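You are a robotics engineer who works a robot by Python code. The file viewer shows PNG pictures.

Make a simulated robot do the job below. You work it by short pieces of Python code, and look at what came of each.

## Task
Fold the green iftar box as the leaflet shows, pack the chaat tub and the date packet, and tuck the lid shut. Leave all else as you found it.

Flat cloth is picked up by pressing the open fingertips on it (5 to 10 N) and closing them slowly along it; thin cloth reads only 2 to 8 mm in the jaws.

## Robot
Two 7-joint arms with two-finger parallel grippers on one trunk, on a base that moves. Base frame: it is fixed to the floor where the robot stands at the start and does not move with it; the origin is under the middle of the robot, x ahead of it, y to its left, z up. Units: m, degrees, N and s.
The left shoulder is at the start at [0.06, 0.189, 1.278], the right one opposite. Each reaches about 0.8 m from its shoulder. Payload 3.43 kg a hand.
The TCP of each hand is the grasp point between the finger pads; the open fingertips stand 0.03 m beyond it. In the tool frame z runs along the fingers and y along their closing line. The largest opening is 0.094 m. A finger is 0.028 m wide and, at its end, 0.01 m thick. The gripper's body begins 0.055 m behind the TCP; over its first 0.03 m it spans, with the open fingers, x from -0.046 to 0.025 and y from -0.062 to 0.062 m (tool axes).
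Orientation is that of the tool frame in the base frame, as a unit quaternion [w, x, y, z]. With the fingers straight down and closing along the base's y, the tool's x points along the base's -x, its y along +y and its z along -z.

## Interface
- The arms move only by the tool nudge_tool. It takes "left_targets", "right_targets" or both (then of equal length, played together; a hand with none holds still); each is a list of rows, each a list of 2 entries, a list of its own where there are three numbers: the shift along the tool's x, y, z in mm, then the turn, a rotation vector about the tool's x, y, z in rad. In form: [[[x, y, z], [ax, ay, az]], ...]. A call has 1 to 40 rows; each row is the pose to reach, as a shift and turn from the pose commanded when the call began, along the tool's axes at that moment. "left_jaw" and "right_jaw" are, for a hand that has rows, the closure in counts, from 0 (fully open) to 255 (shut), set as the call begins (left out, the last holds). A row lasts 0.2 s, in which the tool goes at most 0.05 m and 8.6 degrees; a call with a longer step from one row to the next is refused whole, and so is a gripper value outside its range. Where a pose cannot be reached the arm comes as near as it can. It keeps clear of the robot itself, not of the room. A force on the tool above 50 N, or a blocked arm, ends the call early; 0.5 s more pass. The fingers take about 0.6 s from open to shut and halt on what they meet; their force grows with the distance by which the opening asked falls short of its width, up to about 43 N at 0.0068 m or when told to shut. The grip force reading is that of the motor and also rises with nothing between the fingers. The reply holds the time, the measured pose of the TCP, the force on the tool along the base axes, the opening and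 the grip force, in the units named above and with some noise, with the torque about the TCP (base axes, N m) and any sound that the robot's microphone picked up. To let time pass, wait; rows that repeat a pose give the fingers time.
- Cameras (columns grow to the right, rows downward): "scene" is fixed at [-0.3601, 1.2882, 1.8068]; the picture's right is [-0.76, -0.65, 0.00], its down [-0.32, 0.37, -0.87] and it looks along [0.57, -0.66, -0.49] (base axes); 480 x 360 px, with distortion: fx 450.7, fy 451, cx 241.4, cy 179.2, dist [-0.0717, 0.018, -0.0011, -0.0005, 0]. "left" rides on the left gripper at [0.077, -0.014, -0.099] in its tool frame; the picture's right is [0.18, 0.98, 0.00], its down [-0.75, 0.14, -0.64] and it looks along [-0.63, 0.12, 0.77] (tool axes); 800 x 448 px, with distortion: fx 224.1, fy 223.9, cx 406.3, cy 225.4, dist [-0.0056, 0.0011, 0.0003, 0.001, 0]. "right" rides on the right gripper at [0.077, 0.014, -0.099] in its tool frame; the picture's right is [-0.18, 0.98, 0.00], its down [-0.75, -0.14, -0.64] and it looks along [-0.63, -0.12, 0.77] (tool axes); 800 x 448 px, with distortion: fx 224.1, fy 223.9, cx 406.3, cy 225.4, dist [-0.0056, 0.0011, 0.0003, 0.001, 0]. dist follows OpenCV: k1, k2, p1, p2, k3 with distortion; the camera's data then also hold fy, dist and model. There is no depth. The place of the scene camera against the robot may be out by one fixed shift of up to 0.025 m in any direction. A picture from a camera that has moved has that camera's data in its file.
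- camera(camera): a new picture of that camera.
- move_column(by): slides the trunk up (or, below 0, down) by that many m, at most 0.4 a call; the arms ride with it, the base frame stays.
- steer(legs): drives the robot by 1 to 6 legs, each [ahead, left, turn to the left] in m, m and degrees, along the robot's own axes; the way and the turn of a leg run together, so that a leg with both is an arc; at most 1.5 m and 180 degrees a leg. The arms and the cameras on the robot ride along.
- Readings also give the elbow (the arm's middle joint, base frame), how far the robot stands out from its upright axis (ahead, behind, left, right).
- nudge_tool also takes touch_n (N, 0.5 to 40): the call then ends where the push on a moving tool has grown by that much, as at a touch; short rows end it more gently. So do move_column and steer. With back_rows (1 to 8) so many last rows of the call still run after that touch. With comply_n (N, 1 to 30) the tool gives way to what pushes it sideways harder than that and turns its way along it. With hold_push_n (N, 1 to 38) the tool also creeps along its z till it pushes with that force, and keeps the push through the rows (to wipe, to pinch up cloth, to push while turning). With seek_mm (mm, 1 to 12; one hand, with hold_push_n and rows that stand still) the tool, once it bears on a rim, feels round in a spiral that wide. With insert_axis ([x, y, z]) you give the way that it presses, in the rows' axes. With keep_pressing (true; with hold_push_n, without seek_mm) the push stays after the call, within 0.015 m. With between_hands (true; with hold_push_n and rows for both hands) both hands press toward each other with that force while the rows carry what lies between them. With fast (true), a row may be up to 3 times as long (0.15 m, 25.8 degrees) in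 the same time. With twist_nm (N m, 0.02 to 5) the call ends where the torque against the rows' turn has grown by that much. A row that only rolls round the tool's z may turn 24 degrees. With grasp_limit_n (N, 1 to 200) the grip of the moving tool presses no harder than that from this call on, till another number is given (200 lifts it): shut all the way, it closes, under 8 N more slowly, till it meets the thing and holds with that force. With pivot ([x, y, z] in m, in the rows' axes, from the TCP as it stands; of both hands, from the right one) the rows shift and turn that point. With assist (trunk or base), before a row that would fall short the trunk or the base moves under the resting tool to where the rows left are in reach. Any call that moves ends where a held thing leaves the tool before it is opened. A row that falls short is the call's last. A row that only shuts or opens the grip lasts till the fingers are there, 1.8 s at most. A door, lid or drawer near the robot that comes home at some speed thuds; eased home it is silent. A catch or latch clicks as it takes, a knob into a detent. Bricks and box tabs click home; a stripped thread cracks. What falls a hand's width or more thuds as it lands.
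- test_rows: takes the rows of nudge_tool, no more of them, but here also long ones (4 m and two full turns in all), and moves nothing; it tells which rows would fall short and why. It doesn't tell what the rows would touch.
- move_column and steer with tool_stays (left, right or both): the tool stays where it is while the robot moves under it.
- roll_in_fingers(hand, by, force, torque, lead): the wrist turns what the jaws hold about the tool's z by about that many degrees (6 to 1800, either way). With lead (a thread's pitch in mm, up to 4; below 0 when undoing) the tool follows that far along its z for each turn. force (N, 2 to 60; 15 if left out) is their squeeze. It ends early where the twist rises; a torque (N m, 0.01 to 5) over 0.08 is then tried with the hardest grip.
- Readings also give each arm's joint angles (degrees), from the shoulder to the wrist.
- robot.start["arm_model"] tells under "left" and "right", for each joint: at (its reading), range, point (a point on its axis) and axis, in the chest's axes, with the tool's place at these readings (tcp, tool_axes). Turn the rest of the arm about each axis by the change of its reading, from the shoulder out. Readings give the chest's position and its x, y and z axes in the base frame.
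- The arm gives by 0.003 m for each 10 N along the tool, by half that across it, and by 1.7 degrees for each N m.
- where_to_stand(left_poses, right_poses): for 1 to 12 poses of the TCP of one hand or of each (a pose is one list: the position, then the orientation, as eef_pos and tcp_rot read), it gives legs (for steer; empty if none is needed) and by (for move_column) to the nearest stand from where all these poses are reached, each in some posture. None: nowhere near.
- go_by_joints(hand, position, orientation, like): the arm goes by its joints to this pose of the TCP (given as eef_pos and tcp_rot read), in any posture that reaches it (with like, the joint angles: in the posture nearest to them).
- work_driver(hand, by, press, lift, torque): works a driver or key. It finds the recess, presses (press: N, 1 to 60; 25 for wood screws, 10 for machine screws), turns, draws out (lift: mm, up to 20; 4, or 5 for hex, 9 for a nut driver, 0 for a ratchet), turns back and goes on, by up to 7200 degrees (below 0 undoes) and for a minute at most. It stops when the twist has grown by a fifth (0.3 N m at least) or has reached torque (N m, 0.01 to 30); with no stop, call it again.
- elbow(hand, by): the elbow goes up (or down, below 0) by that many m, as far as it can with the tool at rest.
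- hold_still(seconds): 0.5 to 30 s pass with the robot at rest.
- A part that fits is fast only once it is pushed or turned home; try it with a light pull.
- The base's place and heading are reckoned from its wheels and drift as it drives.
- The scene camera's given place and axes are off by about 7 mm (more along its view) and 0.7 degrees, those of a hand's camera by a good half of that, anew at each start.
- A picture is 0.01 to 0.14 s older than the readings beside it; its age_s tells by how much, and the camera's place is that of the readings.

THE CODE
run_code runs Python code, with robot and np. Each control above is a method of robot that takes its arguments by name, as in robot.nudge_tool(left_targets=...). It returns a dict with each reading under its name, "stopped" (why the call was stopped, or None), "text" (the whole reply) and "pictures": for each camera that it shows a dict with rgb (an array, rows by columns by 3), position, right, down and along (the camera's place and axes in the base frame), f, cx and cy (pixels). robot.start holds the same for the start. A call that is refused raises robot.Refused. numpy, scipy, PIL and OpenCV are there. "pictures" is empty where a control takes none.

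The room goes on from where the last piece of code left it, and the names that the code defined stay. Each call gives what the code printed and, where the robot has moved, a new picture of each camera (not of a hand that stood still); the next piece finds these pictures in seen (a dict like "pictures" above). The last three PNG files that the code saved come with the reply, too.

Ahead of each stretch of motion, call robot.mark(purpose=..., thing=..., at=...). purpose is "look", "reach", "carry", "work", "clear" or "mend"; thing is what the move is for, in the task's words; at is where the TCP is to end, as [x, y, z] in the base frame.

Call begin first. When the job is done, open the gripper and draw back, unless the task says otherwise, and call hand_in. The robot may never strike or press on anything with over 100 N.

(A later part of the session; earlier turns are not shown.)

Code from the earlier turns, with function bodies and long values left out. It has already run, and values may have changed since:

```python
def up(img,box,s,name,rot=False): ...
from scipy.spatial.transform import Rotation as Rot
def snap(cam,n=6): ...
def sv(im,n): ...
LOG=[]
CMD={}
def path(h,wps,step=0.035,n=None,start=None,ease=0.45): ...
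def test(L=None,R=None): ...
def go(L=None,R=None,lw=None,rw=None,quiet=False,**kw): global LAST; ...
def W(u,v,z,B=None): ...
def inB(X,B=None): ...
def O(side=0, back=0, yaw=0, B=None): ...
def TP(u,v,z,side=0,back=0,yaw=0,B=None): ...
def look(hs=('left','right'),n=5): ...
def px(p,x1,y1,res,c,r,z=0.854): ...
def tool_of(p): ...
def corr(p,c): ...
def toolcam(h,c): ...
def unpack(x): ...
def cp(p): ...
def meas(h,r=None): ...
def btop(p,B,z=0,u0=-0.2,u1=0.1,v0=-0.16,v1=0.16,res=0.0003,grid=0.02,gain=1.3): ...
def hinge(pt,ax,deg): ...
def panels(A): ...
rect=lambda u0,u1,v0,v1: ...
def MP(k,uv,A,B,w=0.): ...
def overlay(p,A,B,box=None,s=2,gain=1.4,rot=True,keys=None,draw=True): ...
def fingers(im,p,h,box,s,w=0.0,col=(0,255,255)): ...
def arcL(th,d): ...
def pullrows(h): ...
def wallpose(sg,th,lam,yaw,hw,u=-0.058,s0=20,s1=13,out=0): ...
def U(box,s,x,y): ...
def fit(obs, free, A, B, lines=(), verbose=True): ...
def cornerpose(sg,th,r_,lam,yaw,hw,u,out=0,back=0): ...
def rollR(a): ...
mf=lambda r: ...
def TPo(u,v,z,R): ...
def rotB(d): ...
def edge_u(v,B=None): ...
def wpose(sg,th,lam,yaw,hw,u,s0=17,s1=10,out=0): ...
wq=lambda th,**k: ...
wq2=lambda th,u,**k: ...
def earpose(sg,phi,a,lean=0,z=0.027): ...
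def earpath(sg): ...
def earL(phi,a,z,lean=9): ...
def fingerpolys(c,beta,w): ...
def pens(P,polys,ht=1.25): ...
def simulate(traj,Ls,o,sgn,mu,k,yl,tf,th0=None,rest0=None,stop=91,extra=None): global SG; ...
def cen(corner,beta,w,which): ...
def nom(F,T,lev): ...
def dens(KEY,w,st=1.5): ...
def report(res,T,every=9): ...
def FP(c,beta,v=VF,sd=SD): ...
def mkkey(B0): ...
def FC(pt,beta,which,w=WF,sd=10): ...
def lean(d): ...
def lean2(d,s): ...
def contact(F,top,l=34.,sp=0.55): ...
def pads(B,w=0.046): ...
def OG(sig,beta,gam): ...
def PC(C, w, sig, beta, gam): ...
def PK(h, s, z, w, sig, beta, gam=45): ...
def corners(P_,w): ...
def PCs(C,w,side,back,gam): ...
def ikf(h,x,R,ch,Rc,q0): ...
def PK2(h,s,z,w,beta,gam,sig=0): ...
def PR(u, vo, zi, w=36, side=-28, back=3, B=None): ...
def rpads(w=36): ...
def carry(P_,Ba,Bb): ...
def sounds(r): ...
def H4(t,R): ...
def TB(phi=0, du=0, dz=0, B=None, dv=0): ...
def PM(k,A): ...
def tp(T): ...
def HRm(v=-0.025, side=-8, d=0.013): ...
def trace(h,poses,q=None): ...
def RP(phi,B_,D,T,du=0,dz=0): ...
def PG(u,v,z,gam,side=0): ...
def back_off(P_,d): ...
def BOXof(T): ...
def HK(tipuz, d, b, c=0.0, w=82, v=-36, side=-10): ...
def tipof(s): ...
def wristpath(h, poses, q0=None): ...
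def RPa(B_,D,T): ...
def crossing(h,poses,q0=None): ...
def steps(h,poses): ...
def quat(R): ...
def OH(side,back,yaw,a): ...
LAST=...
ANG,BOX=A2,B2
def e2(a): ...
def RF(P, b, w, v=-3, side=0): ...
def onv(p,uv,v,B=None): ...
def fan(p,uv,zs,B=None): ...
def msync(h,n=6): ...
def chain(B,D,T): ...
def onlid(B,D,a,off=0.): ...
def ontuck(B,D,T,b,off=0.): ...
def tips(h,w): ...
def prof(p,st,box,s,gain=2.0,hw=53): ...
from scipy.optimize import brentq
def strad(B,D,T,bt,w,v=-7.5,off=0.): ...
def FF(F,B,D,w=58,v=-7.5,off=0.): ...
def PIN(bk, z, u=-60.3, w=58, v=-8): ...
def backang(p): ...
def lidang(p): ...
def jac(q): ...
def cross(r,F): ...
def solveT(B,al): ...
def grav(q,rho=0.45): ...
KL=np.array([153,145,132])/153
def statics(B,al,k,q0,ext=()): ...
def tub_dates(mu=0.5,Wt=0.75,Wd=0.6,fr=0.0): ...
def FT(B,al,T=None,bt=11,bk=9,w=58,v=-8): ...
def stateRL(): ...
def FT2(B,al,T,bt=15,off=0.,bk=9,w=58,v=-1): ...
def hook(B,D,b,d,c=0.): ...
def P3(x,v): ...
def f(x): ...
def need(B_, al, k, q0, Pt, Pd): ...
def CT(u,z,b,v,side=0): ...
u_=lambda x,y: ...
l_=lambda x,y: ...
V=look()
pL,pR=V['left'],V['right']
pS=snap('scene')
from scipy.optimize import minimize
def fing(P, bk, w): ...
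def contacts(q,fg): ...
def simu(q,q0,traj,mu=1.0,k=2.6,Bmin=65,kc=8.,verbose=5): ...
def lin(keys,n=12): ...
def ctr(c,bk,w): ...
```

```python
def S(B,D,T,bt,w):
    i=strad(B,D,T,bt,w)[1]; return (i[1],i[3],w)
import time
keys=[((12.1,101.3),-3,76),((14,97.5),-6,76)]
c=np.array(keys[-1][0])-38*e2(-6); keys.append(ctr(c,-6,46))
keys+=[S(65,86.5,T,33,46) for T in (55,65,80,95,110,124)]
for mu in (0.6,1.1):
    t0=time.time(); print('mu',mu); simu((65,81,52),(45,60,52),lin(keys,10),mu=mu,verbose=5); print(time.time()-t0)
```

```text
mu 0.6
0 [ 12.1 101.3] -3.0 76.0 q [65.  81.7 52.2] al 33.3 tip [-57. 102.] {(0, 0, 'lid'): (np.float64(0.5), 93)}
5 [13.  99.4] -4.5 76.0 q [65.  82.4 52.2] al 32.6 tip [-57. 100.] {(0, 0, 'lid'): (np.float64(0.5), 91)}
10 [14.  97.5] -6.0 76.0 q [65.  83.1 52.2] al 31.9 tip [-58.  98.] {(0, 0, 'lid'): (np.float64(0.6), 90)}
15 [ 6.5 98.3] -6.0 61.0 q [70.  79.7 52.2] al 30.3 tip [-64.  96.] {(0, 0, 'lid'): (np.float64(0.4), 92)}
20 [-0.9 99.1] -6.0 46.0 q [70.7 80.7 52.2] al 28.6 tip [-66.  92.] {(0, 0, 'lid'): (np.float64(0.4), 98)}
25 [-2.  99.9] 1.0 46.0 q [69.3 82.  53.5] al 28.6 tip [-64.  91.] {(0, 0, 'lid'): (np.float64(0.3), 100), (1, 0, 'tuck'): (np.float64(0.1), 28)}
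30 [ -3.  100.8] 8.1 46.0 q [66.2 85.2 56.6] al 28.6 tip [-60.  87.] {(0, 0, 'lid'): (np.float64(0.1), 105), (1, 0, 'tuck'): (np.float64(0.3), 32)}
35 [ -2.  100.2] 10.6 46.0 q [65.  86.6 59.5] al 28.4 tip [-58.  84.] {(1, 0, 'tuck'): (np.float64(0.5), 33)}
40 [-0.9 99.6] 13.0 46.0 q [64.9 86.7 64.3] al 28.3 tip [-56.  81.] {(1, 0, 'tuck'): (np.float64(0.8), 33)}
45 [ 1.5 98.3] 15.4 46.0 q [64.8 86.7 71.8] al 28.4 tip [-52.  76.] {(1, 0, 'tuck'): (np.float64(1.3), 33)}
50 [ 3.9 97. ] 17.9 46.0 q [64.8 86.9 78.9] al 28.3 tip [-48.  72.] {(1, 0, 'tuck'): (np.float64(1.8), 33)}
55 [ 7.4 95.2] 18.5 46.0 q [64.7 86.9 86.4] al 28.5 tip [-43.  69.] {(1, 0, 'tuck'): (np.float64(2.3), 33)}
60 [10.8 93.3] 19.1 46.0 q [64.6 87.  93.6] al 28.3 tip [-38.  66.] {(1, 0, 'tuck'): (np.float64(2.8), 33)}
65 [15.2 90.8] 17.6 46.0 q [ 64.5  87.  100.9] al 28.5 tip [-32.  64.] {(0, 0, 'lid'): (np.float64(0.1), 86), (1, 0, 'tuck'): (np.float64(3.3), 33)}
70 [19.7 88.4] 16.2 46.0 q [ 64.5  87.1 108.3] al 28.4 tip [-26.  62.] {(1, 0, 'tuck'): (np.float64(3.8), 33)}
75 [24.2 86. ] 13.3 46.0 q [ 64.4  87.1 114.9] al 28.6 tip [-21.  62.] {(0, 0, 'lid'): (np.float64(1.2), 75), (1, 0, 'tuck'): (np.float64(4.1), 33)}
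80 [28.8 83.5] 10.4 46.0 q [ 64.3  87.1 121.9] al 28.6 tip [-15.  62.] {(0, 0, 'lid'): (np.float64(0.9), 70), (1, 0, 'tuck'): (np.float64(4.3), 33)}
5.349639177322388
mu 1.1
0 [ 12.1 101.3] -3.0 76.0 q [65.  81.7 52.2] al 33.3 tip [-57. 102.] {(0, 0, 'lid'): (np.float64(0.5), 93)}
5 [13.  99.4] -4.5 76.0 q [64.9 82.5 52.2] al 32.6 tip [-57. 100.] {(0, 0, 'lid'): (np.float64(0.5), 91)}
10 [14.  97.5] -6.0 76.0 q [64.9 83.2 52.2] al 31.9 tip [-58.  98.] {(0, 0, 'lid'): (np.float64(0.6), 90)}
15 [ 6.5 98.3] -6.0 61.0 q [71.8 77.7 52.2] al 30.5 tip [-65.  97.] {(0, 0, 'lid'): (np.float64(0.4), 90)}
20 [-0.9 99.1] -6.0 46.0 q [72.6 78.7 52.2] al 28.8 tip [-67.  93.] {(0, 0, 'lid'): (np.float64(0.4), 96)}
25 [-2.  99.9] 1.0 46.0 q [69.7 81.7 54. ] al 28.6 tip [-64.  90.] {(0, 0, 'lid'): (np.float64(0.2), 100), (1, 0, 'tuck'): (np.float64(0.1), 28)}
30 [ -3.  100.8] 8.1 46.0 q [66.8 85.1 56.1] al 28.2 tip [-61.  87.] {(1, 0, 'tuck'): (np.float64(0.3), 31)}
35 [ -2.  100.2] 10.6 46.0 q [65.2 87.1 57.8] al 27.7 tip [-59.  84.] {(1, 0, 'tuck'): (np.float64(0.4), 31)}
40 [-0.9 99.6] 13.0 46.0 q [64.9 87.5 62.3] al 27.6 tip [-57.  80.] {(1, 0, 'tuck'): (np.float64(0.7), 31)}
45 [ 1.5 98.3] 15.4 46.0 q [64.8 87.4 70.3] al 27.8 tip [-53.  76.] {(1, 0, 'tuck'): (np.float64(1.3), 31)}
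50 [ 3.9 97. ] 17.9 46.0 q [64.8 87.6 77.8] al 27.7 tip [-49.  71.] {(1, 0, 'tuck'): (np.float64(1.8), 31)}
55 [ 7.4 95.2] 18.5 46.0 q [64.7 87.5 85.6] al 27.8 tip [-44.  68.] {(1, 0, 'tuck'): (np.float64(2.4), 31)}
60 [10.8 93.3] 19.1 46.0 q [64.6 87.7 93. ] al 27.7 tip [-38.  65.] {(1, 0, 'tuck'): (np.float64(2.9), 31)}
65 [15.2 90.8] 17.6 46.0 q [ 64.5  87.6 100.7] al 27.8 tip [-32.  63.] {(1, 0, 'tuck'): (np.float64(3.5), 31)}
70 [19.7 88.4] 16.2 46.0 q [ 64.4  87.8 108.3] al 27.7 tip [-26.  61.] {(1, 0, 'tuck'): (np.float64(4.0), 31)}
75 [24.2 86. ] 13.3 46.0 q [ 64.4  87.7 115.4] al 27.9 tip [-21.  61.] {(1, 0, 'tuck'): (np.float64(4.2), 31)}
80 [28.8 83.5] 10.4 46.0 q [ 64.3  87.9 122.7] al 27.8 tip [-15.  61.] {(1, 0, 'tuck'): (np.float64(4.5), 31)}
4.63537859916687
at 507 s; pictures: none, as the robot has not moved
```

```python
msync('right')
vv=-4.5
pe=strad(65,86.5,66,33,46,v=vv)[0]
robot.mark(purpose='work',thing='lid tuck flap of the iftar box',at=pe[0].round(4).tolist())
r=go(R=path('right',[RF((14,97.3),-6,76,v=vv)],n=3),quiet=True); print(r['stopped'],tips('right',0.076))
c=np.array((14,97.3))-38*e2(-6)
P0=CMD['right']
rows=[P0,P0]+path('right',[strad(65,86.5,55,33,46,v=vv)[0],pe],n=6)
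print(steps('right',rows))
r=go(R=rows,rw=0.046)
print(tips('right',r['right_gripper_width']),strad(65,86.5,66,33,46,v=vv)[1])
V=look(n=3); pL,pR=V['left'],V['right']
sv(prof(pL,(65,86.5,66),(0,0,800,448),1.6,1.6),'a.png'); sv(prof(pR,(65,86.5,66),(150,0,650,330),2.6,1.6),'b.png'); print(backang(pL))
```

```text
None [array([13.2, -2.5, 98. ]), array([-62.4,  -2.9, 106.1])]
(np.float64(0.003), np.float64(3.9))
t 510.5 stopped: None
right [0.4426, -0.245, 0.9863] F [0.2, -0.1, 0.3] T [-0.04, 0.01, 0.03] w 0.0455 g 0.4 q [-35.5, 30.7, 42.6, 92.9, -68.7, 9.2, 17.9]
  err mm [-2.   2.2  0.5] deg [0.2 0.  0.1]
  >> right joints allow a turn about the tool's z of: [200.0, -240.0]
[array([-3. , -2.2, 99.9]), array([-47.2,  -2.3,  89.4])] (array([-45.4,  88.8]), array([-0.6, 99.5]), 19.9, np.float64(13.4), array([-55.1,  80.1]))
(np.float64(65.9), 115)
at 510 s; pictures: scene, right, a.png, b.png
```

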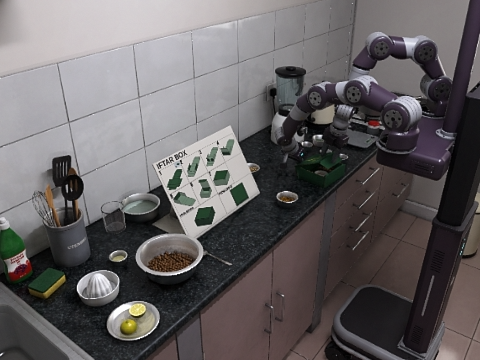

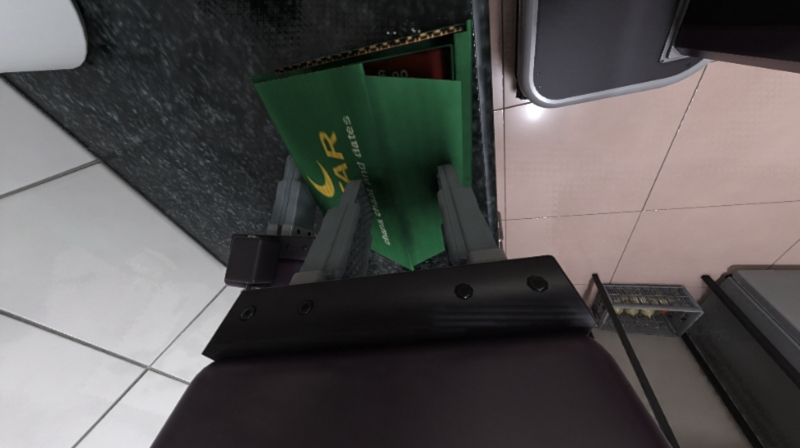

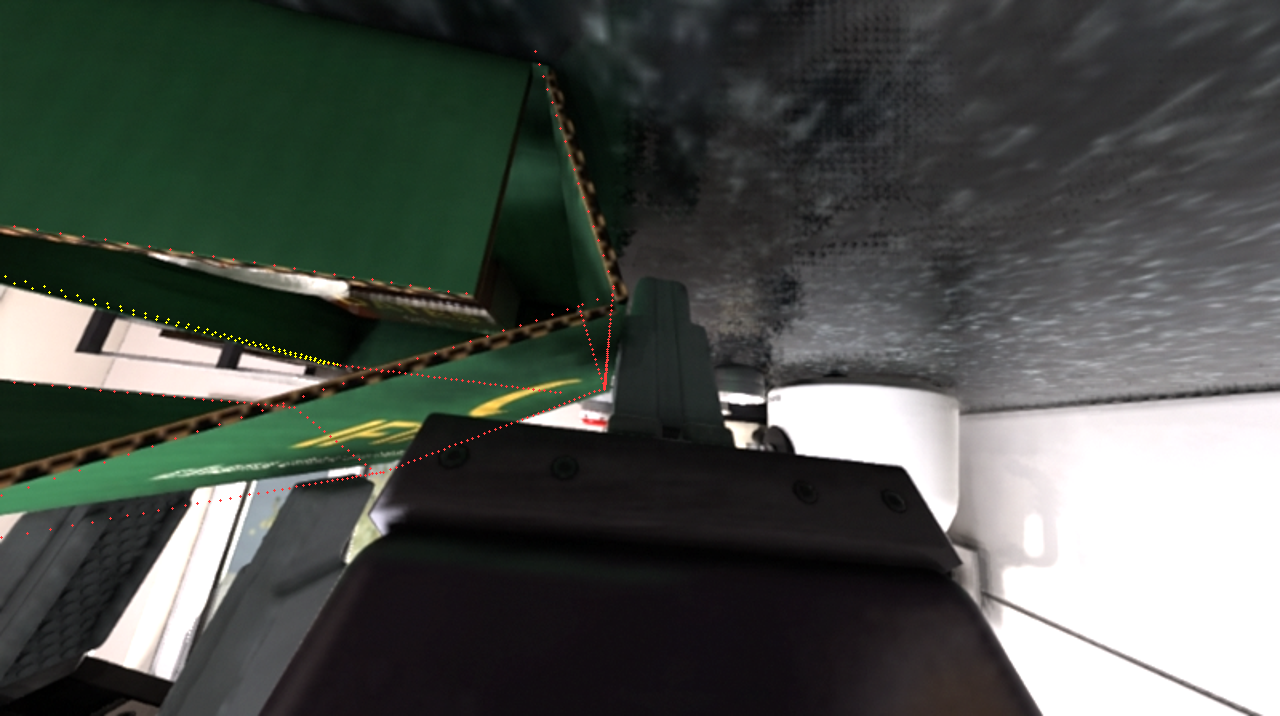

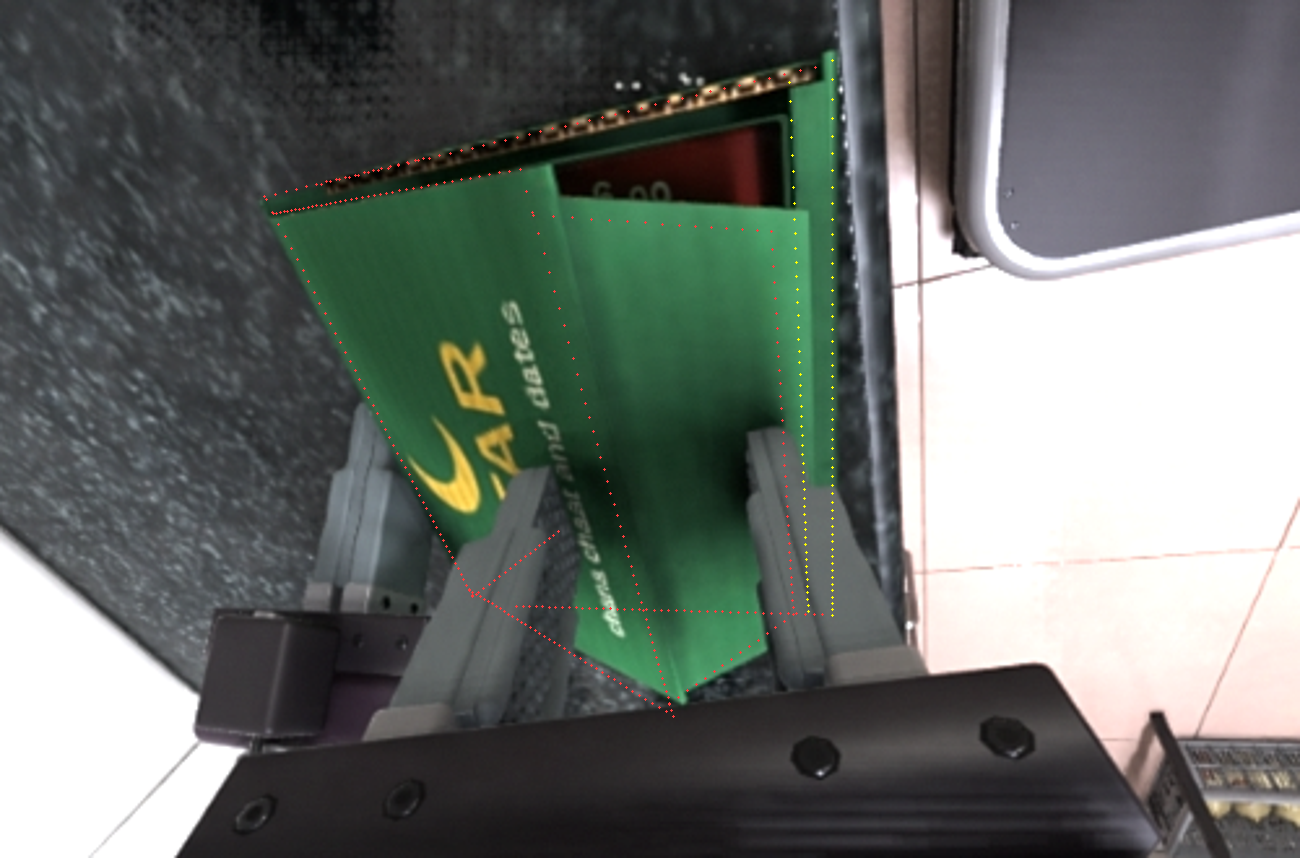

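```python
print(inB(cp(pR)['position'])*1000, inB(cp(pL)['position'])*1000)
print('corner R',onv(pR,[(362.7,62.7)],-72.5),onv(pR,[(362.7,62.7)],-74), 'corner L',onv(pR,[(411.5,269.2)],72.5))
for v_ in (-53,-56,-60): print('tip',v_,onv(pR,[(460.8,81.2)],v_))
print('lid edge from left', onv(pL,[(10/1.6,474/1.6),(200/1.6,420/1.6),(400/1.6,364/1.6),(600/1.6,307/1.6)],72.5))
print('tuck tip edge from left', [onv(pL,[(5/1.6,381/1.6),(200/1.6,396/1.6)],v_) for v_ in (53,30,0)])
print(chain(66,87,63))
up(pL['rgb'],(0,150,400,448),3.2,'a.png')
```

```text
[-69.61155385 -76.58958864 215.38768047] [ 91.04242701 139.65506698  76.49547497]
corner R [[-27.8 115.8]] [[-43.1 152.3]] corner L [[-19.9 101.9]]
tip -53 [[-61.7  65.4]]
tip -56 [[-62.7  84.5]]
tip -60 [[-64.  109.9]]
lid edge from left [[ 5.7 91.9]
 [27.3 81.5]
 [54.6 68.4]
 [87.6 52.4]]
tuck tip edge from left [array([[-27.2,  79.4],
       [  7.1,  78.1]]), array([[-58.6,  80.2],
       [-15.2,  78.5]]), array([[-99.5,  81.2],
       [-44.2,  79.1]])]
(array([88.66714705, 49.78822744]), array([-20.92665543, 105.62905891]), array([-58.14143717,  78.5909373 ]))
at 510 s; pictures: a.png
```

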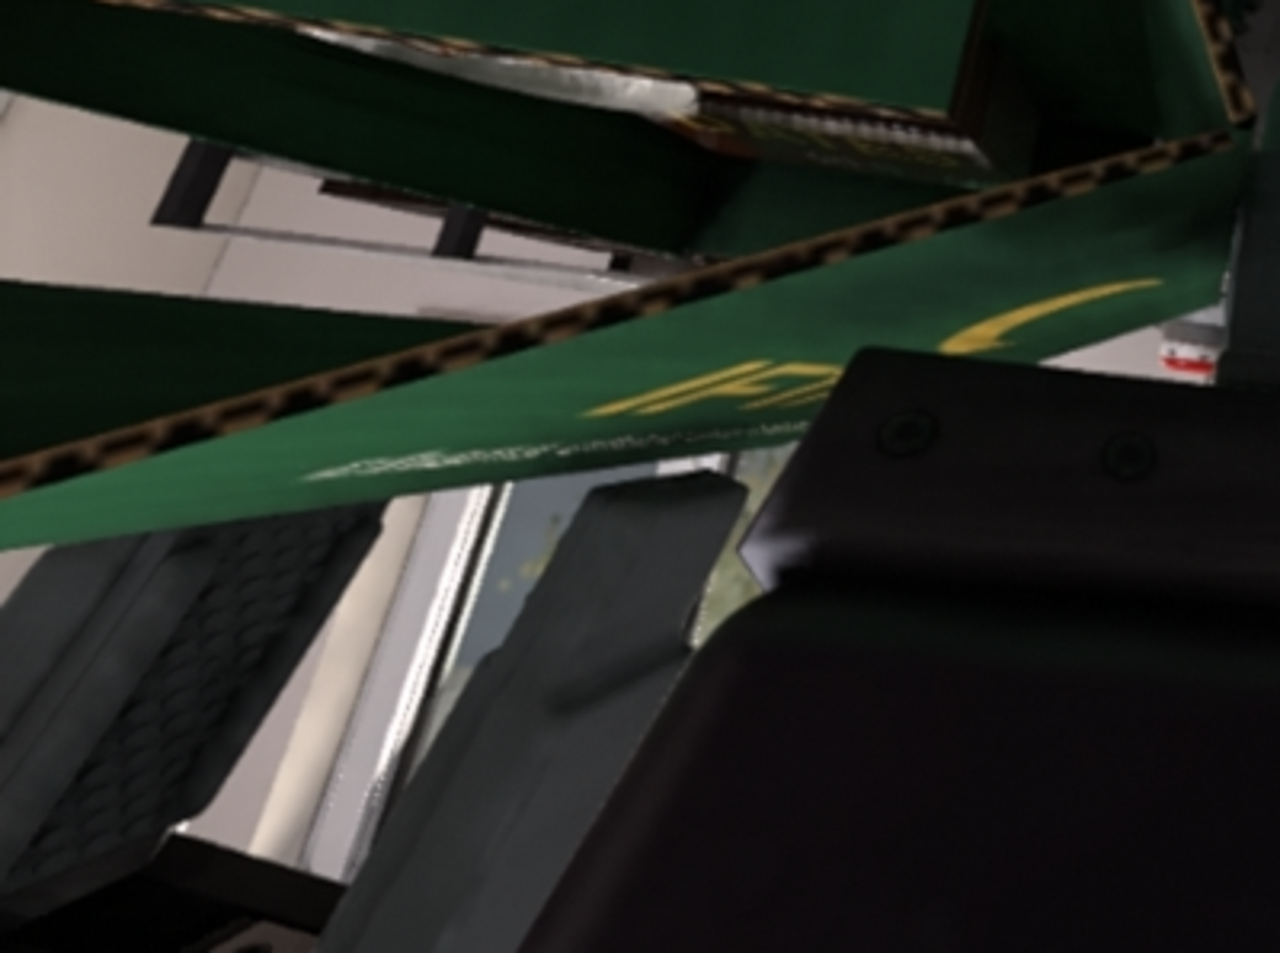

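```python
msync('right'); print(tips('right',0.0455))
def arc(C,al,T,bt,w,gap=1.0,v=-2.3):
    ab=180-al+T; F=np.array(C)+bt*e2(ab)+0.0*e2(ab-90)
    bk=brentq(lambda b:(F+w*e2(b)-np.array(C))@e2(90-al)-1.0-gap,-15,40); P=F+w*e2(bk)
    return RF(P,bk,w,v),(F.round(1),P.round(1),round(bk,1),round(90+al+bk,1))
wp=[]
for T,C,g in ((68,(-22,105.6),2),(80,(-21.5,105.8),1.2),(92,(-21.2,106),1),(104,(-21,106),1),(115,(-20.7,106),1),(124,(-20.4,106),1.3)):
    p_,i_=arc(C,26.5,T,29.6,45.5,g); wp.append(p_); print(T,i_)
rows=path('right',wp,n=10); print(steps('right',rows)); test(R=rows)
```

```text
[array([-3. , -2.2, 99.9]), array([-47.2,  -2.3,  89.4])]
68 (array([-44.2,  86. ]), array([-0.3, 98.1]), 15.5, 132.0)
80 (array([-39.1,  82. ]), array([ 4.4, 95.3]), 17.1, 133.6)
92 (array([-33.5,  79.1]), array([ 9.9, 92.7]), 17.5, 134.0)
104 (array([-27.4,  77.1]), array([16.3, 89.6]), 16.0, 132.5)
115 (array([-21.5,  76.4]), array([22.9, 86.5]), 12.8, 129.3)
124 (array([-16.5,  76.7]), array([28.3, 84.3]), 9.6, 126.1)
(np.float64(0.008), np.float64(1.5))
every row is in reach
at 510 s; pictures: scene
```

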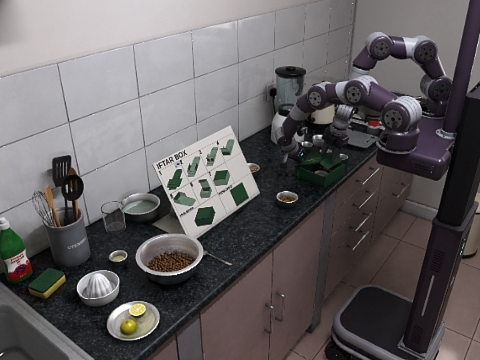

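```python
robot.mark(purpose='work',thing='lid tuck flap of the iftar box',at=wp[-1][0].round(4).tolist())
rows=rows+[rows[-1]]*2
r=go(R=rows,touch_n=9)
print({k:v for k,v in r.items() if 'force' in k})
print(tips('right',r['right_gripper_width']))
V=look(n=3); pL,pR=V['left'],V['right']
sv(prof(pL,(65,88,123),(0,0,800,448),1.6,1.6),'a.png'); sv(prof(pR,(65,88,123),(150,0,650,330),2.6,1.6),'b.png'); print(backang(pL))
```

```text
t 513.2 stopped: None
right [0.4761, -0.2497, 0.9703] F [-3.7, 1.4, 1.1] T [0.05, 0.12, 0.03] w 0.046 g 1.3 q [-30.9, 52.7, 10.1, 104.1, -46.4, 7.9, -8.4]
  err mm [ 0.8 -1.6 -1.7] deg [-0.1  0.2 -0.1]
  >> right joints allow a turn about the tool's z of: [210.0, -170.0]
{'left_force': [3.9, -1.4, -1.0], 'left_mean force': [3.87, 0.14, -1.36], 'left_grip_force': 33.7, 'right_force': [-3.7, 1.4, 1.1], 'right_mean force': [-3.52, 0.55, 1.39], 'right_grip_force': 1.3}
[array([29.3, -3.9, 82.5]), array([-16. ,  -3.9,  75. ])]
(np.float64(64.1), 115)
at 513 s; pictures: scene, right, a.png, b.png
```

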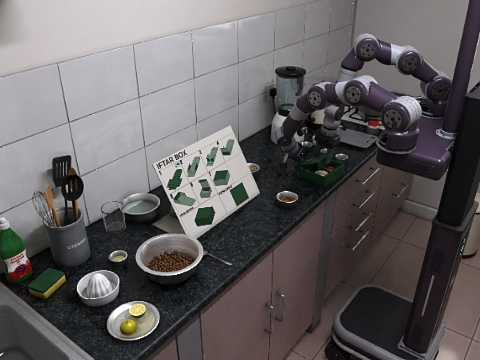

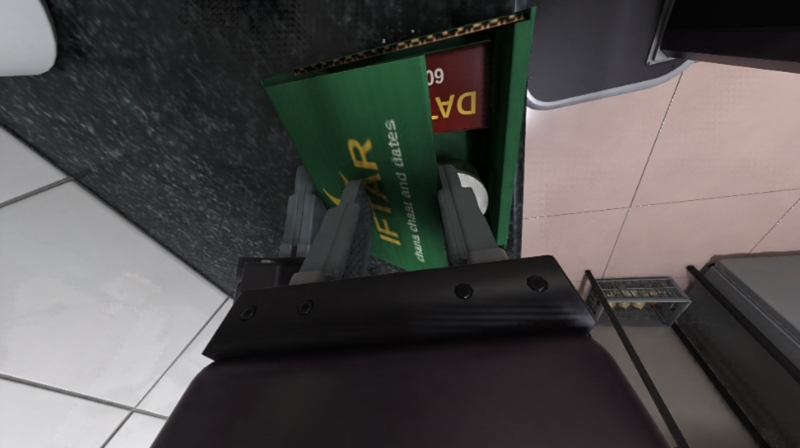

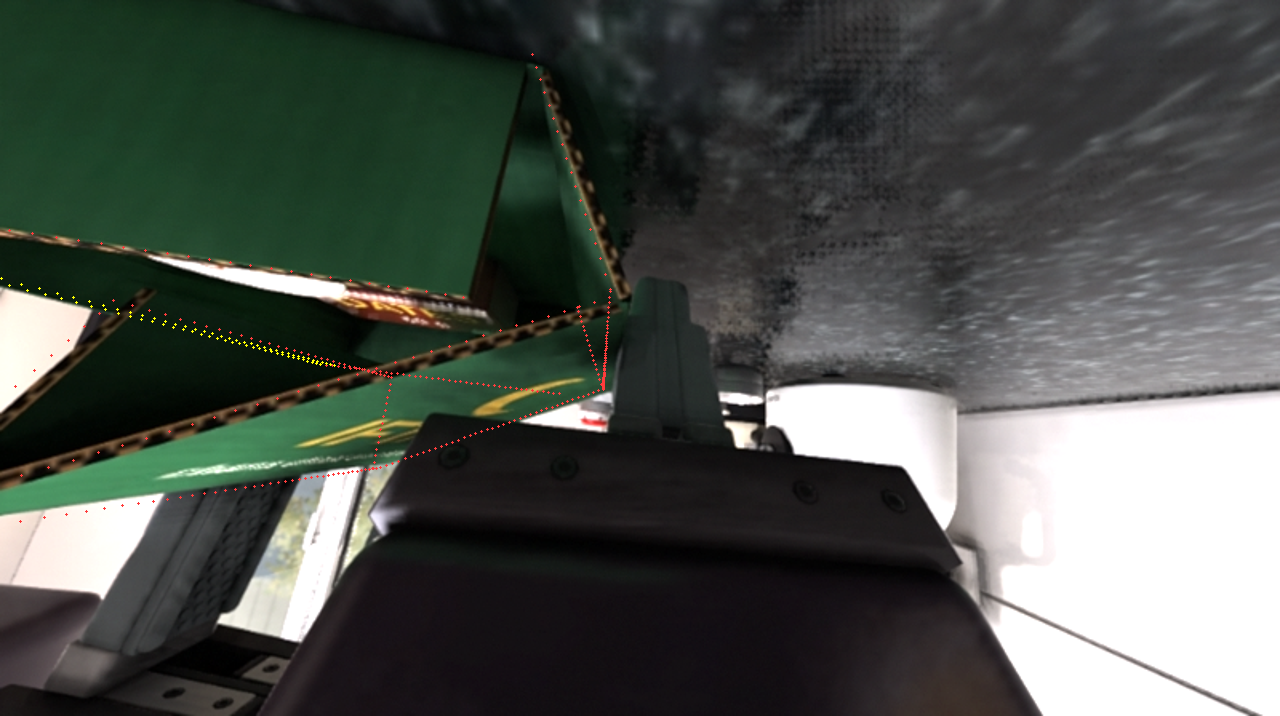

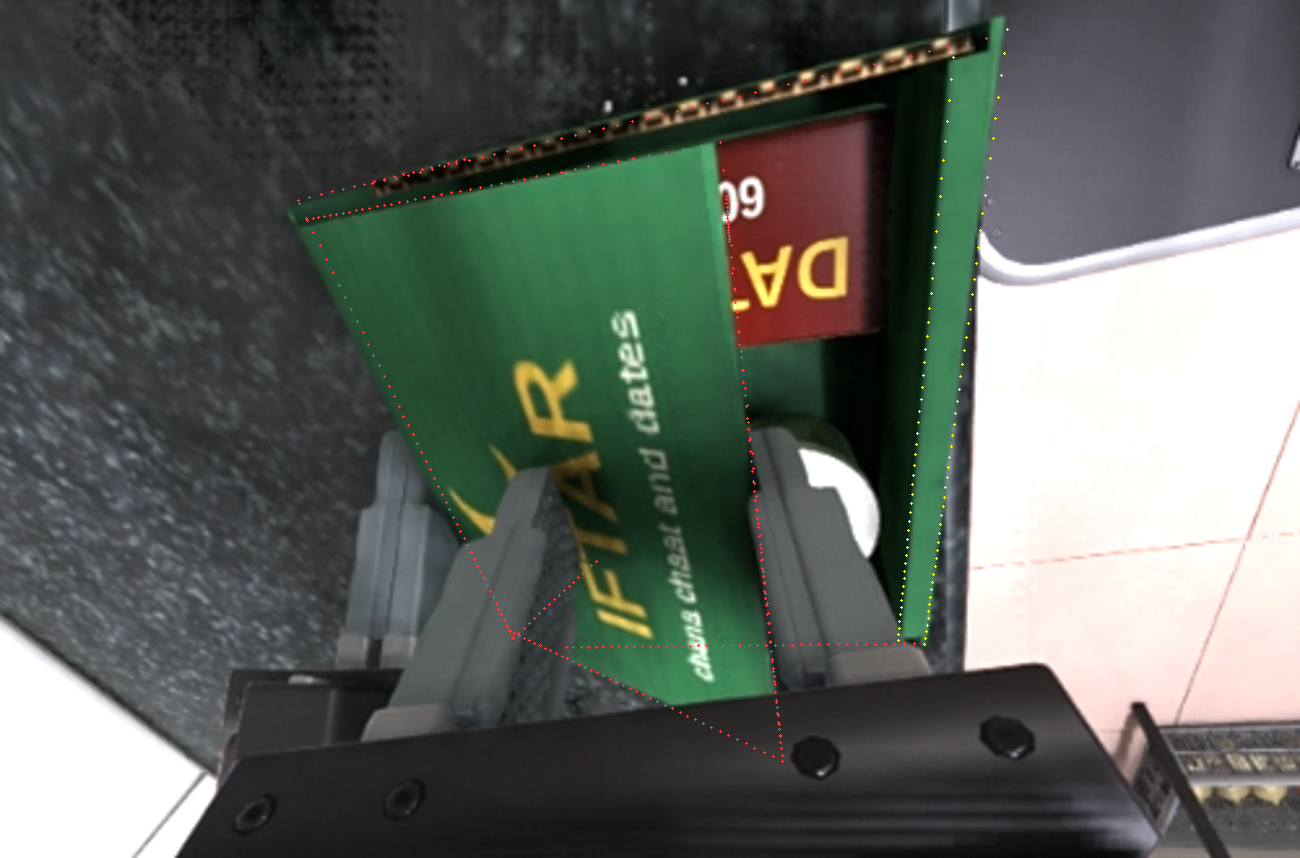

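```python
for v_ in (50,53,56,59): print(v_,onv(pL,[(95,182.5)],v_))
for v_ in (60,63,66,70): print(v_,onv(pL,[(0,264)],v_),onv(pL,[(45,226)],v_-3))
print('lid edge from left', onv(pL,[(10/1.6,476/1.6),(200/1.6,422/1.6),(400/1.6,366/1.6),(600/1.6,310/1.6)],72.5))
print(chain(64.5,89,125))
up(pL['rgb'],(0,130,260,330),4.5,'a.png')
```

```text
50 [[-12.4  55.9]]
53 [[-8.9 56.6]]
56 [[-5.5 57.3]]
59 [[-2.  57.9]]
60 [[-14.9  85.7]] [[-12.4  73.5]]
63 [[-10.9  85.3]] [[-8.6 73.6]]
66 [[-6.9 84.9]] [[-4.9 73.7]]
70 [[-1.6 84.5]] [[ 0.1 73.8]]
lid edge from left [[ 6.1 91.5]
 [27.7 81.1]
 [55.  68.1]
 [88.2 52.3]]
(array([89.96285478, 49.190898  ]), array([-20.1140717 , 104.07322901]), array([-13.31483879,  58.57849929]))
at 513 s; pictures: a.png
```

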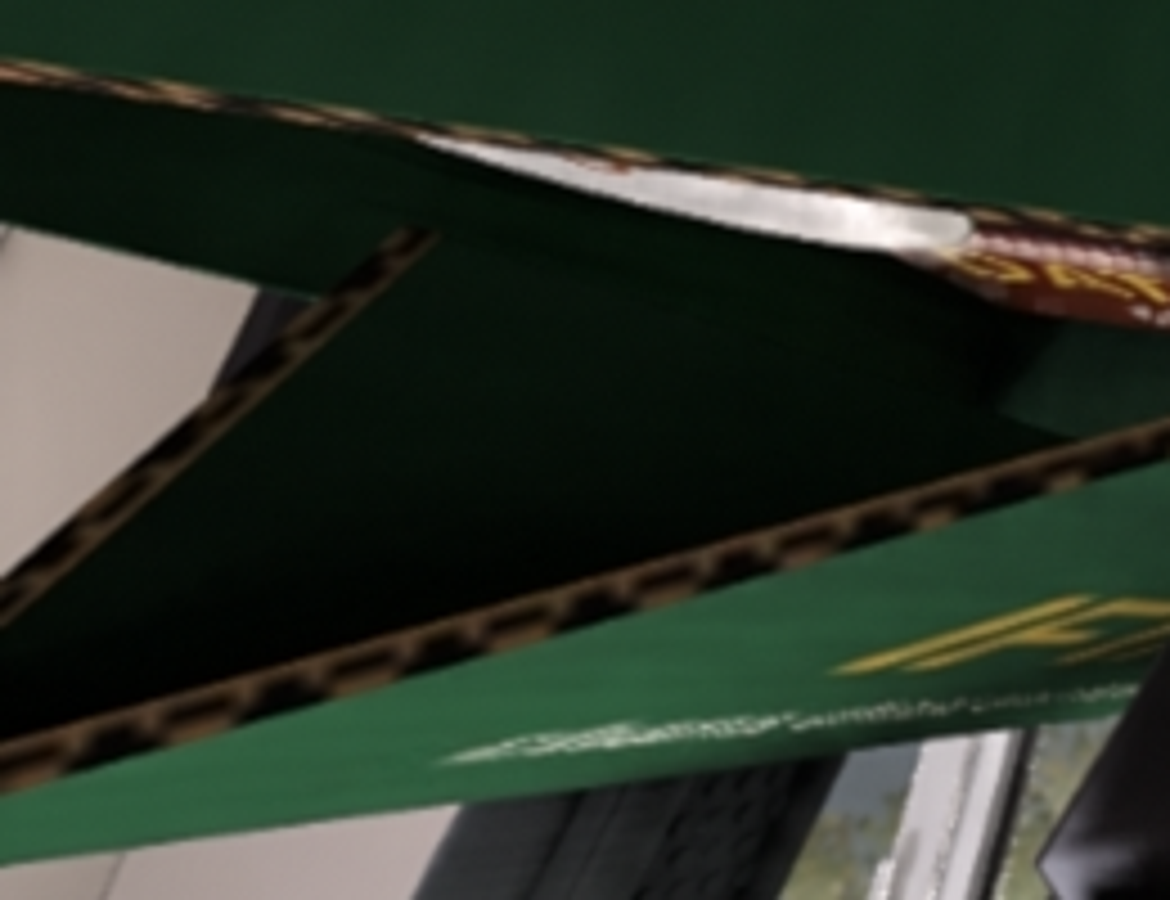

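```python
_c0=contacts
TUBR=np.array([-52.8,38.])
def contacts2(q,fg):
    out=_c0(q,fg); HB,HD,C,Tp=jac(q); ab=q.sum()
    if Tp[1]<55.5 and Tp[0]>-60: out[('wall','tip')]=(Tp[0]-0.9+57.8,Tp[1])
    elif Tp[0]<-57 and Tp[1]<58: out[('walltop','tip')]=(Tp[1]-55,Tp[0])
    p=np.array([-57.8,55]); s=(p-C)@e2(ab); g=(p-C)@e2(ab-90)-0.9
    if 0<s<46 and -4<g<3: out[('edge','tuck')]=(g,s)
    s=(TUBR-C)@e2(ab); g=-(TUBR-C)@e2(ab-90)-0.9
    if 0<s<46 and -3<g<3: out[('tub','tuck')]=(g,s)
    elif Tp[0]>TUBR[0] and Tp[1]<TUBR[1]+1: out[('tubtop','tip')]=(Tp[1]-TUBR[1],Tp[0])
    return out
def simu2(q,q0,traj,mu=1.0,muc=0.5,k=2.2,kc=8.,verbose=5):
    q=np.array(q,float); q0=np.array(q0,float); prev=contacts2(q,fing(*traj[0][:3])); N={}
    for i,tr in enumerate(traj):
        fg=fing(*tr[:3]); Bmin=tr[3]
        for it in range(3):
            def E(x):
                e=(0.5*k*KL*(x-q0)**2).sum()*np.pi/180-(g_*x).sum()*np.pi/180
                e+=0.5*kc*(min(0,x[0]-Bmin)*0.9)**2+0.5*kc*(max(0,x[0]-92)*0.9)**2
                for key,(g,s) in contacts2(x,fg).items():
                    e+=0.5*kc*min(g,0)**2
                    if key in prev and key in N: e+=(mu if isinstance(key[0],int) else muc)*N[key]*np.sqrt((s-prev[key][1])**2+0.02**2)
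                return e
            g_=grav(q); r=minimize(E,q,method='Nelder-Mead',options=dict(xatol=2e-3,fatol=1e-5,initial_simplex=np.vstack([q,q+0.3*np.eye(3)]))); q=r.x
            Nn={key:-kc*g for key,(g,s) in contacts2(q,fg).items() if g<0}
            N={key:0.5*N.get(key,v)+0.5*v for key,v in Nn.items()}
        prev=contacts2(q,fg); q0=np.maximum(q0,0.49*q)
        if i%verbose==0 or i==len(traj)-1: print(i,np.round(tr[0],1),round(tr[1],1),round(tr[2]),'F',(tr[0]-tr[2]*e2(tr[1])).round(0),'q',q.round(1),'al',round(180-q[0]-q[1],1),'tip',chain(*q)[2].round(0),{''.join(map(str,key)):(float(round(v,1)),round(prev[key][1])) for key,v in N.items()})
    return q,q0
def lin4(keys,n=10):
    out=[]
    for a,b in zip(keys,keys[1:]):
        for t in np.arange(n)/n: out.append(tuple((1-t)*np.array(x,float)+t*np.array(y,float) for x,y in zip(a,b)))
    out.append(tuple(np.array(x,float) for x in keys[-1])); return [(a,float(b),float(c),float(d)) for a,b,c,d in out]
def K_(al,T,bt=30,w=58,B=65,gap=0.5):
    C=chain(B,180-B-al,0)[1]+np.array([-0.5,0.8]); i=arc(C,al,T,bt,w,gap)[1]; return (i[1],i[2],w,65)
def KP(bk,z,Bm,u=-60.3,w=58):
    F=np.array([u,z+(u+66)*np.tan(np.radians(max(bk,0)))]); return (F+w*e2(bk),bk,w,Bm)
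k0=((29.3,82.5),9.4,46,65); c=np.array(k0[0])-23*e2(9.4)
keys2=[k0,ctr(c,9.4,58)+(65,),K_(25,106),K_(22,93),K_(19,83),K_(16.5,75),KP(21,57,65),KP(21,55,65),KP(21,55,90),KP(10,55,90),KP(-2,54.5,90)]
for kk in keys2: print(np.round(kk[0],1),kk[1:],(kk[0]-kk[2]*e2(kk[1])).round(1))
for mu in (0.6,1.1):
    print('mu',mu); simu2((64.5,89.3,125),(45,60,61),lin4(keys2,12),mu=mu,verbose=6)
```

```text
[29.3 82.5] (9.4, 46, 65) [-16.1  75. ]
[35.2 83.5] (9.4, 58, 65) [-22.  74.]
[30.5 79.1] (6.5, 58, 65) [-27.1  72.5]
[22.2 78.8] (10.8, 58, 65) [-34.8  67.9]
[15.9 76.9] (13.6, 58, 65) [-40.5  63.3]
[11.4 74.8] (15.2, 58, 65) [-44.6  59.6]
[-6.2 80. ] (21, 58, 65) [-60.3  59.2]
[-6.2 78. ] (21, 58, 65) [-60.3  57.2]
[-6.2 78. ] (21, 58, 90) [-60.3  57.2]
[-3.2 66.1] (10, 58, 90) [-60.3  56. ]
[-2.3 52.5] (-2, 58, 90) [-60.3  54.5]
mu 0.6
0 [29.3 82.5] 9.4 46 F [-16.  75.] q [ 64.3  89.1 125. ] al 26.6 tip [-13.  59.] {'10tuck': (4.0, 29), '1padC': (0.1, 29)}
6 [32.3 83. ] 9.4 52 F [-19.  74.] q [ 64.4  89.1 119.6] al 26.5 tip [-18.  58.] {'10tuck': (3.7, 30)}
12 [35.2 83.5] 9.4 58 F [-22.  74.] q [ 64.5  89.2 114.2] al 26.2 tip [-22.  58.] {'10tuck': (3.4, 30)}
18 [32.9 81.3] 8.0 58 F [-25.  73.] q [ 64.6  89.6 109.8] al 25.8 tip [-26.  57.] {'10tuck': (3.1, 30)}
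24 [30.5 79.1] 6.5 58 F [-27.  73.] q [ 64.6  90.1 105.4] al 25.2 tip [-29.  56.] {'10tuck': (2.8, 30)}
30 [26.4 78.9] 8.7 58 F [-31.  70.] q [64.7 91.5 99.1] al 23.8 tip [-34.  54.] {'10tuck': (2.4, 30)}
36 [22.2 78.8] 10.8 58 F [-35.  68.] q [64.8 93.  92.7] al 22.2 tip [-39.  52.] {'10tuck': (2.0, 30)}
42 [19.  77.8] 12.2 58 F [-38.  66.] q [64.8 94.5 87.9] al 20.7 tip [-43.  50.] {'10tuck': (1.7, 30)}
48 [15.9 76.9] 13.6 58 F [-40.  63.] q [64.9 96.  82.9] al 19.1 tip [-47.  48.] {'10tuck': (1.4, 30)}
54 [13.6 75.8] 14.4 58 F [-43.  61.] q [64.9 97.2 79.2] al 17.9 tip [-50.  47.] {'10tuck': (1.1, 30)}
60 [11.4 74.8] 15.2 58 F [-45.  60.] q [65.  98.4 75.3] al 16.6 tip [-52.  45.] {'10tuck': (0.9, 30)}
66 [ 2.6 77.4] 18.1 58 F [-53.  59.] q [69.  94.  73.4] al 17.1 tip [-57.  49.] {'00lid': (0.8, 88), 'walltip': (0.6, 49)}
72 [-6.2 80. ] 21.0 58 F [-60.  59.] q [70.8 92.3 75.9] al 16.9 tip [-57.  48.] {'00lid': (0.4, 95), 'walltip': (0.6, 48)}
78 [-6.2 79. ] 21.0 58 F [-60.  58.] q [68.2 95.4 72.3] al 16.5 tip [-57.  47.] {'00lid': (1.2, 97), 'walltip': (0.8, 47)}
84 [-6.2 78. ] 21.0 58 F [-60.  57.] q [67.8 96.3 71.8] al 15.9 tip [-57.  46.] {'00lid': (1.2, 97), 'walltip': (0.8, 46)}
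90 [-6.2 78. ] 21.0 58 F [-60.  57.] q [77.2 87.  83.7] al 15.8 tip [-57.  44.] {'00lid': (1.3, 88), 'walltip': (1.2, 44)}
96 [-6.2 78. ] 21.0 58 F [-60.  57.] q [89.6 73.9 98.9] al 16.5 tip [-57.  44.] {'walltip': (1.5, 44)}
102 [-4.7 72. ] 15.5 58 F [-61.  57.] q [89.5 77.4 97.8] al 13.1 tip [-57.  37.] {'00lid': (1.4, 74), 'walltip': (1.6, 37)}
108 [-3.2 66.1] 10.0 58 F [-60.  56.] q [89.6 81.7 95.7] al 8.7 tip [-57.  27.] {'00lid': (1.3, 71), 'walltip': (1.5, 27)}
114 [-2.8 59.3] 4.0 58 F [-61.  55.] q [89.6 87.2 91.8] al 3.2 tip [-57.  15.] {'00lid': (1.1, 70), 'walltip': (1.3, 15)}
120 [-2.3 52.5] -2.0 58 F [-60.  54.] q [89.7 93.5 85.6] al -3.1 tip [-57.   2.] {'01lid': (1.2, 59), 'walltip': (1.0, 2)}
mu 1.1
0 [29.3 82.5] 9.4 46 F [-16.  75.] q [ 64.1  89.6 125. ] al 26.3 tip [-13.  58.] {'10tuck': (4.0, 29), '1padC': (1.9, 29)}
6 [32.3 83. ] 9.4 52 F [-19.  74.] q [ 64.4  89.4 119.9] al 26.2 tip [-17.  57.] {'10tuck': (3.8, 29)}
12 [35.2 83.5] 9.4 58 F [-22.  74.] q [ 64.5  89.6 114.4] al 25.9 tip [-22.  57.] {'10tuck': (3.5, 29)}
18 [32.9 81.3] 8.0 58 F [-25.  73.] q [ 64.6  90.  109.9] al 25.4 tip [-26.  56.] {'10tuck': (3.2, 29)}
24 [30.5 79.1] 6.5 58 F [-27.  73.] q [ 64.6  90.5 105.4] al 24.9 tip [-29.  56.] {'10tuck': (2.9, 29)}
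30 [26.4 78.9] 8.7 58 F [-31.  70.] q [64.7 91.9 99. ] al 23.4 tip [-35.  54.] {'10tuck': (2.5, 29)}
36 [22.2 78.8] 10.8 58 F [-35.  68.] q [64.8 93.4 92.5] al 21.8 tip [-40.  52.] {'10tuck': (2.0, 29)}
42 [19.  77.8] 12.2 58 F [-38.  66.] q [64.8 94.9 87.5] al 20.3 tip [-43.  50.] {'10tuck': (1.7, 29)}
48 [15.9 76.9] 13.6 58 F [-40.  63.] q [64.9 96.4 82.4] al 18.8 tip [-47.  48.] {'10tuck': (1.4, 29)}
54 [13.6 75.8] 14.4 58 F [-43.  61.] q [64.9 97.5 78.5] al 17.5 tip [-50.  46.] {'10tuck': (1.1, 29)}
60 [11.4 74.8] 15.2 58 F [-45.  60.] q [65.  98.8 74.5] al 16.3 tip [-53.  45.] {'10tuck': (0.9, 29)}
66 [ 2.6 77.4] 18.1 58 F [-53.  59.] q [70.6 92.3 75.6] al 17.0 tip [-57.  48.] {'00lid': (1.0, 86), 'walltip': (0.8, 48)}
72 [-6.2 80. ] 21.0 58 F [-60.  59.] q [78.3 84.7 85.3] al 17.1 tip [-57.  47.] {'00lid': (1.3, 88), 'walltip': (1.3, 47)}
78 [-6.2 79. ] 21.0 58 F [-60.  58.] q [77.6 85.9 84.4] al 16.4 tip [-57.  45.] {'00lid': (1.4, 88), 'walltip': (1.3, 45)}
84 [-6.2 78. ] 21.0 58 F [-60.  57.] q [77.1 87.1 83.6] al 15.8 tip [-57.  44.] {'00lid': (1.4, 88), 'walltip': (1.2, 44)}
90 [-6.2 78. ] 21.0 58 F [-60.  57.] q [77.1 87.1 83.6] al 15.8 tip [-57.  44.] {'00lid': (1.3, 88), 'walltip': (1.2, 44)}
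96 [-6.2 78. ] 21.0 58 F [-60.  57.] q [89.6 73.9 98.9] al 16.5 tip [-57.  44.] {'walltip': (1.5, 44)}
102 [-4.7 72. ] 15.5 58 F [-61.  57.] q [89.4 77.5 97.7] al 13.1 tip [-57.  37.] {'00lid': (1.4, 74), 'walltip': (1.6, 37)}
108 [-3.2 66.1] 10.0 58 F [-60.  56.] q [89.5 81.8 95.6] al 8.7 tip [-57.  27.] {'00lid': (1.3, 71), 'walltip': (1.5, 27)}
114 [-2.8 59.3] 4.0 58 F [-61.  55.] q [89.5 87.3 91.7] al 3.2 tip [-57.  15.] {'00lid': (1.1, 70), 'walltip': (1.3, 15)}
120 [-2.3 52.5] -2.0 58 F [-60.  54.] q [89.6 93.5 85.5] al -3.1 tip [-57.   2.] {'01lid': (1.2, 59), 'walltip': (1.0, 2)}
at 513 s; pictures: none, as the robot has not moved
```

```python
msync('right'); print(tips('right',0.046))
vv=-4
def byF(F,bk,w=58): return RF(np.array(F)+w*e2(bk),bk,w,vv)
wp=[byF((-27.1,72.5),9.6),byF((-34.8,67.9),11),byF((-40.5,63.4),13.6),byF((-45,60.3),15.3),byF((-53,60.3),18),PIN(21,57,-60.3,58,vv)]
rows=path('right',wp,n=12); print(steps('right',rows))
robot.mark(purpose='work',thing='lid tuck flap of the iftar box',at=wp[-1][0].round(4).tolist())
r=go(R=rows,rw=0.058)
print(tips('right',r['right_gripper_width']))
V=look(n=3); pL,pR=V['left'],V['right']; b_=backang(pL)[0]; print(b_,lidang(pL))
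sv(prof(pL,tuple(solveT(b_,17)),(0,0,800,448),1.6,1.6),'a.png'); sv(prof(pR,tuple(solveT(b_,17)),(150,0,650,330),2.6,1.6),'b.png')
```

```text
[array([29.3, -3.9, 82.5]), array([-16. ,  -3.9,  75. ])]
(np.float64(0.006), np.float64(1.3))
t 515.9 stopped: None
right [0.4314, -0.2462, 0.96] F [0.5, 0.1, 0.8] T [0.0, -0.01, 0.0] w 0.0581 g 0.4 q [-40.3, 16.7, 76.1, 70.3, -84.3, 15.4, 37.2]
  err mm [1.5 0.6 1.2] deg [-0.3 -0.4 -0. ]
  >> right joints allow a turn about the tool's z of: [160.0, -260.0]
[array([-4.6, -3.4, 81.4]), array([-58.7,  -3.5,  60.2])]
67.2 (np.float64(-7.29), np.float64(49.3))
at 516 s; pictures: scene, right, a.png, b.png
```

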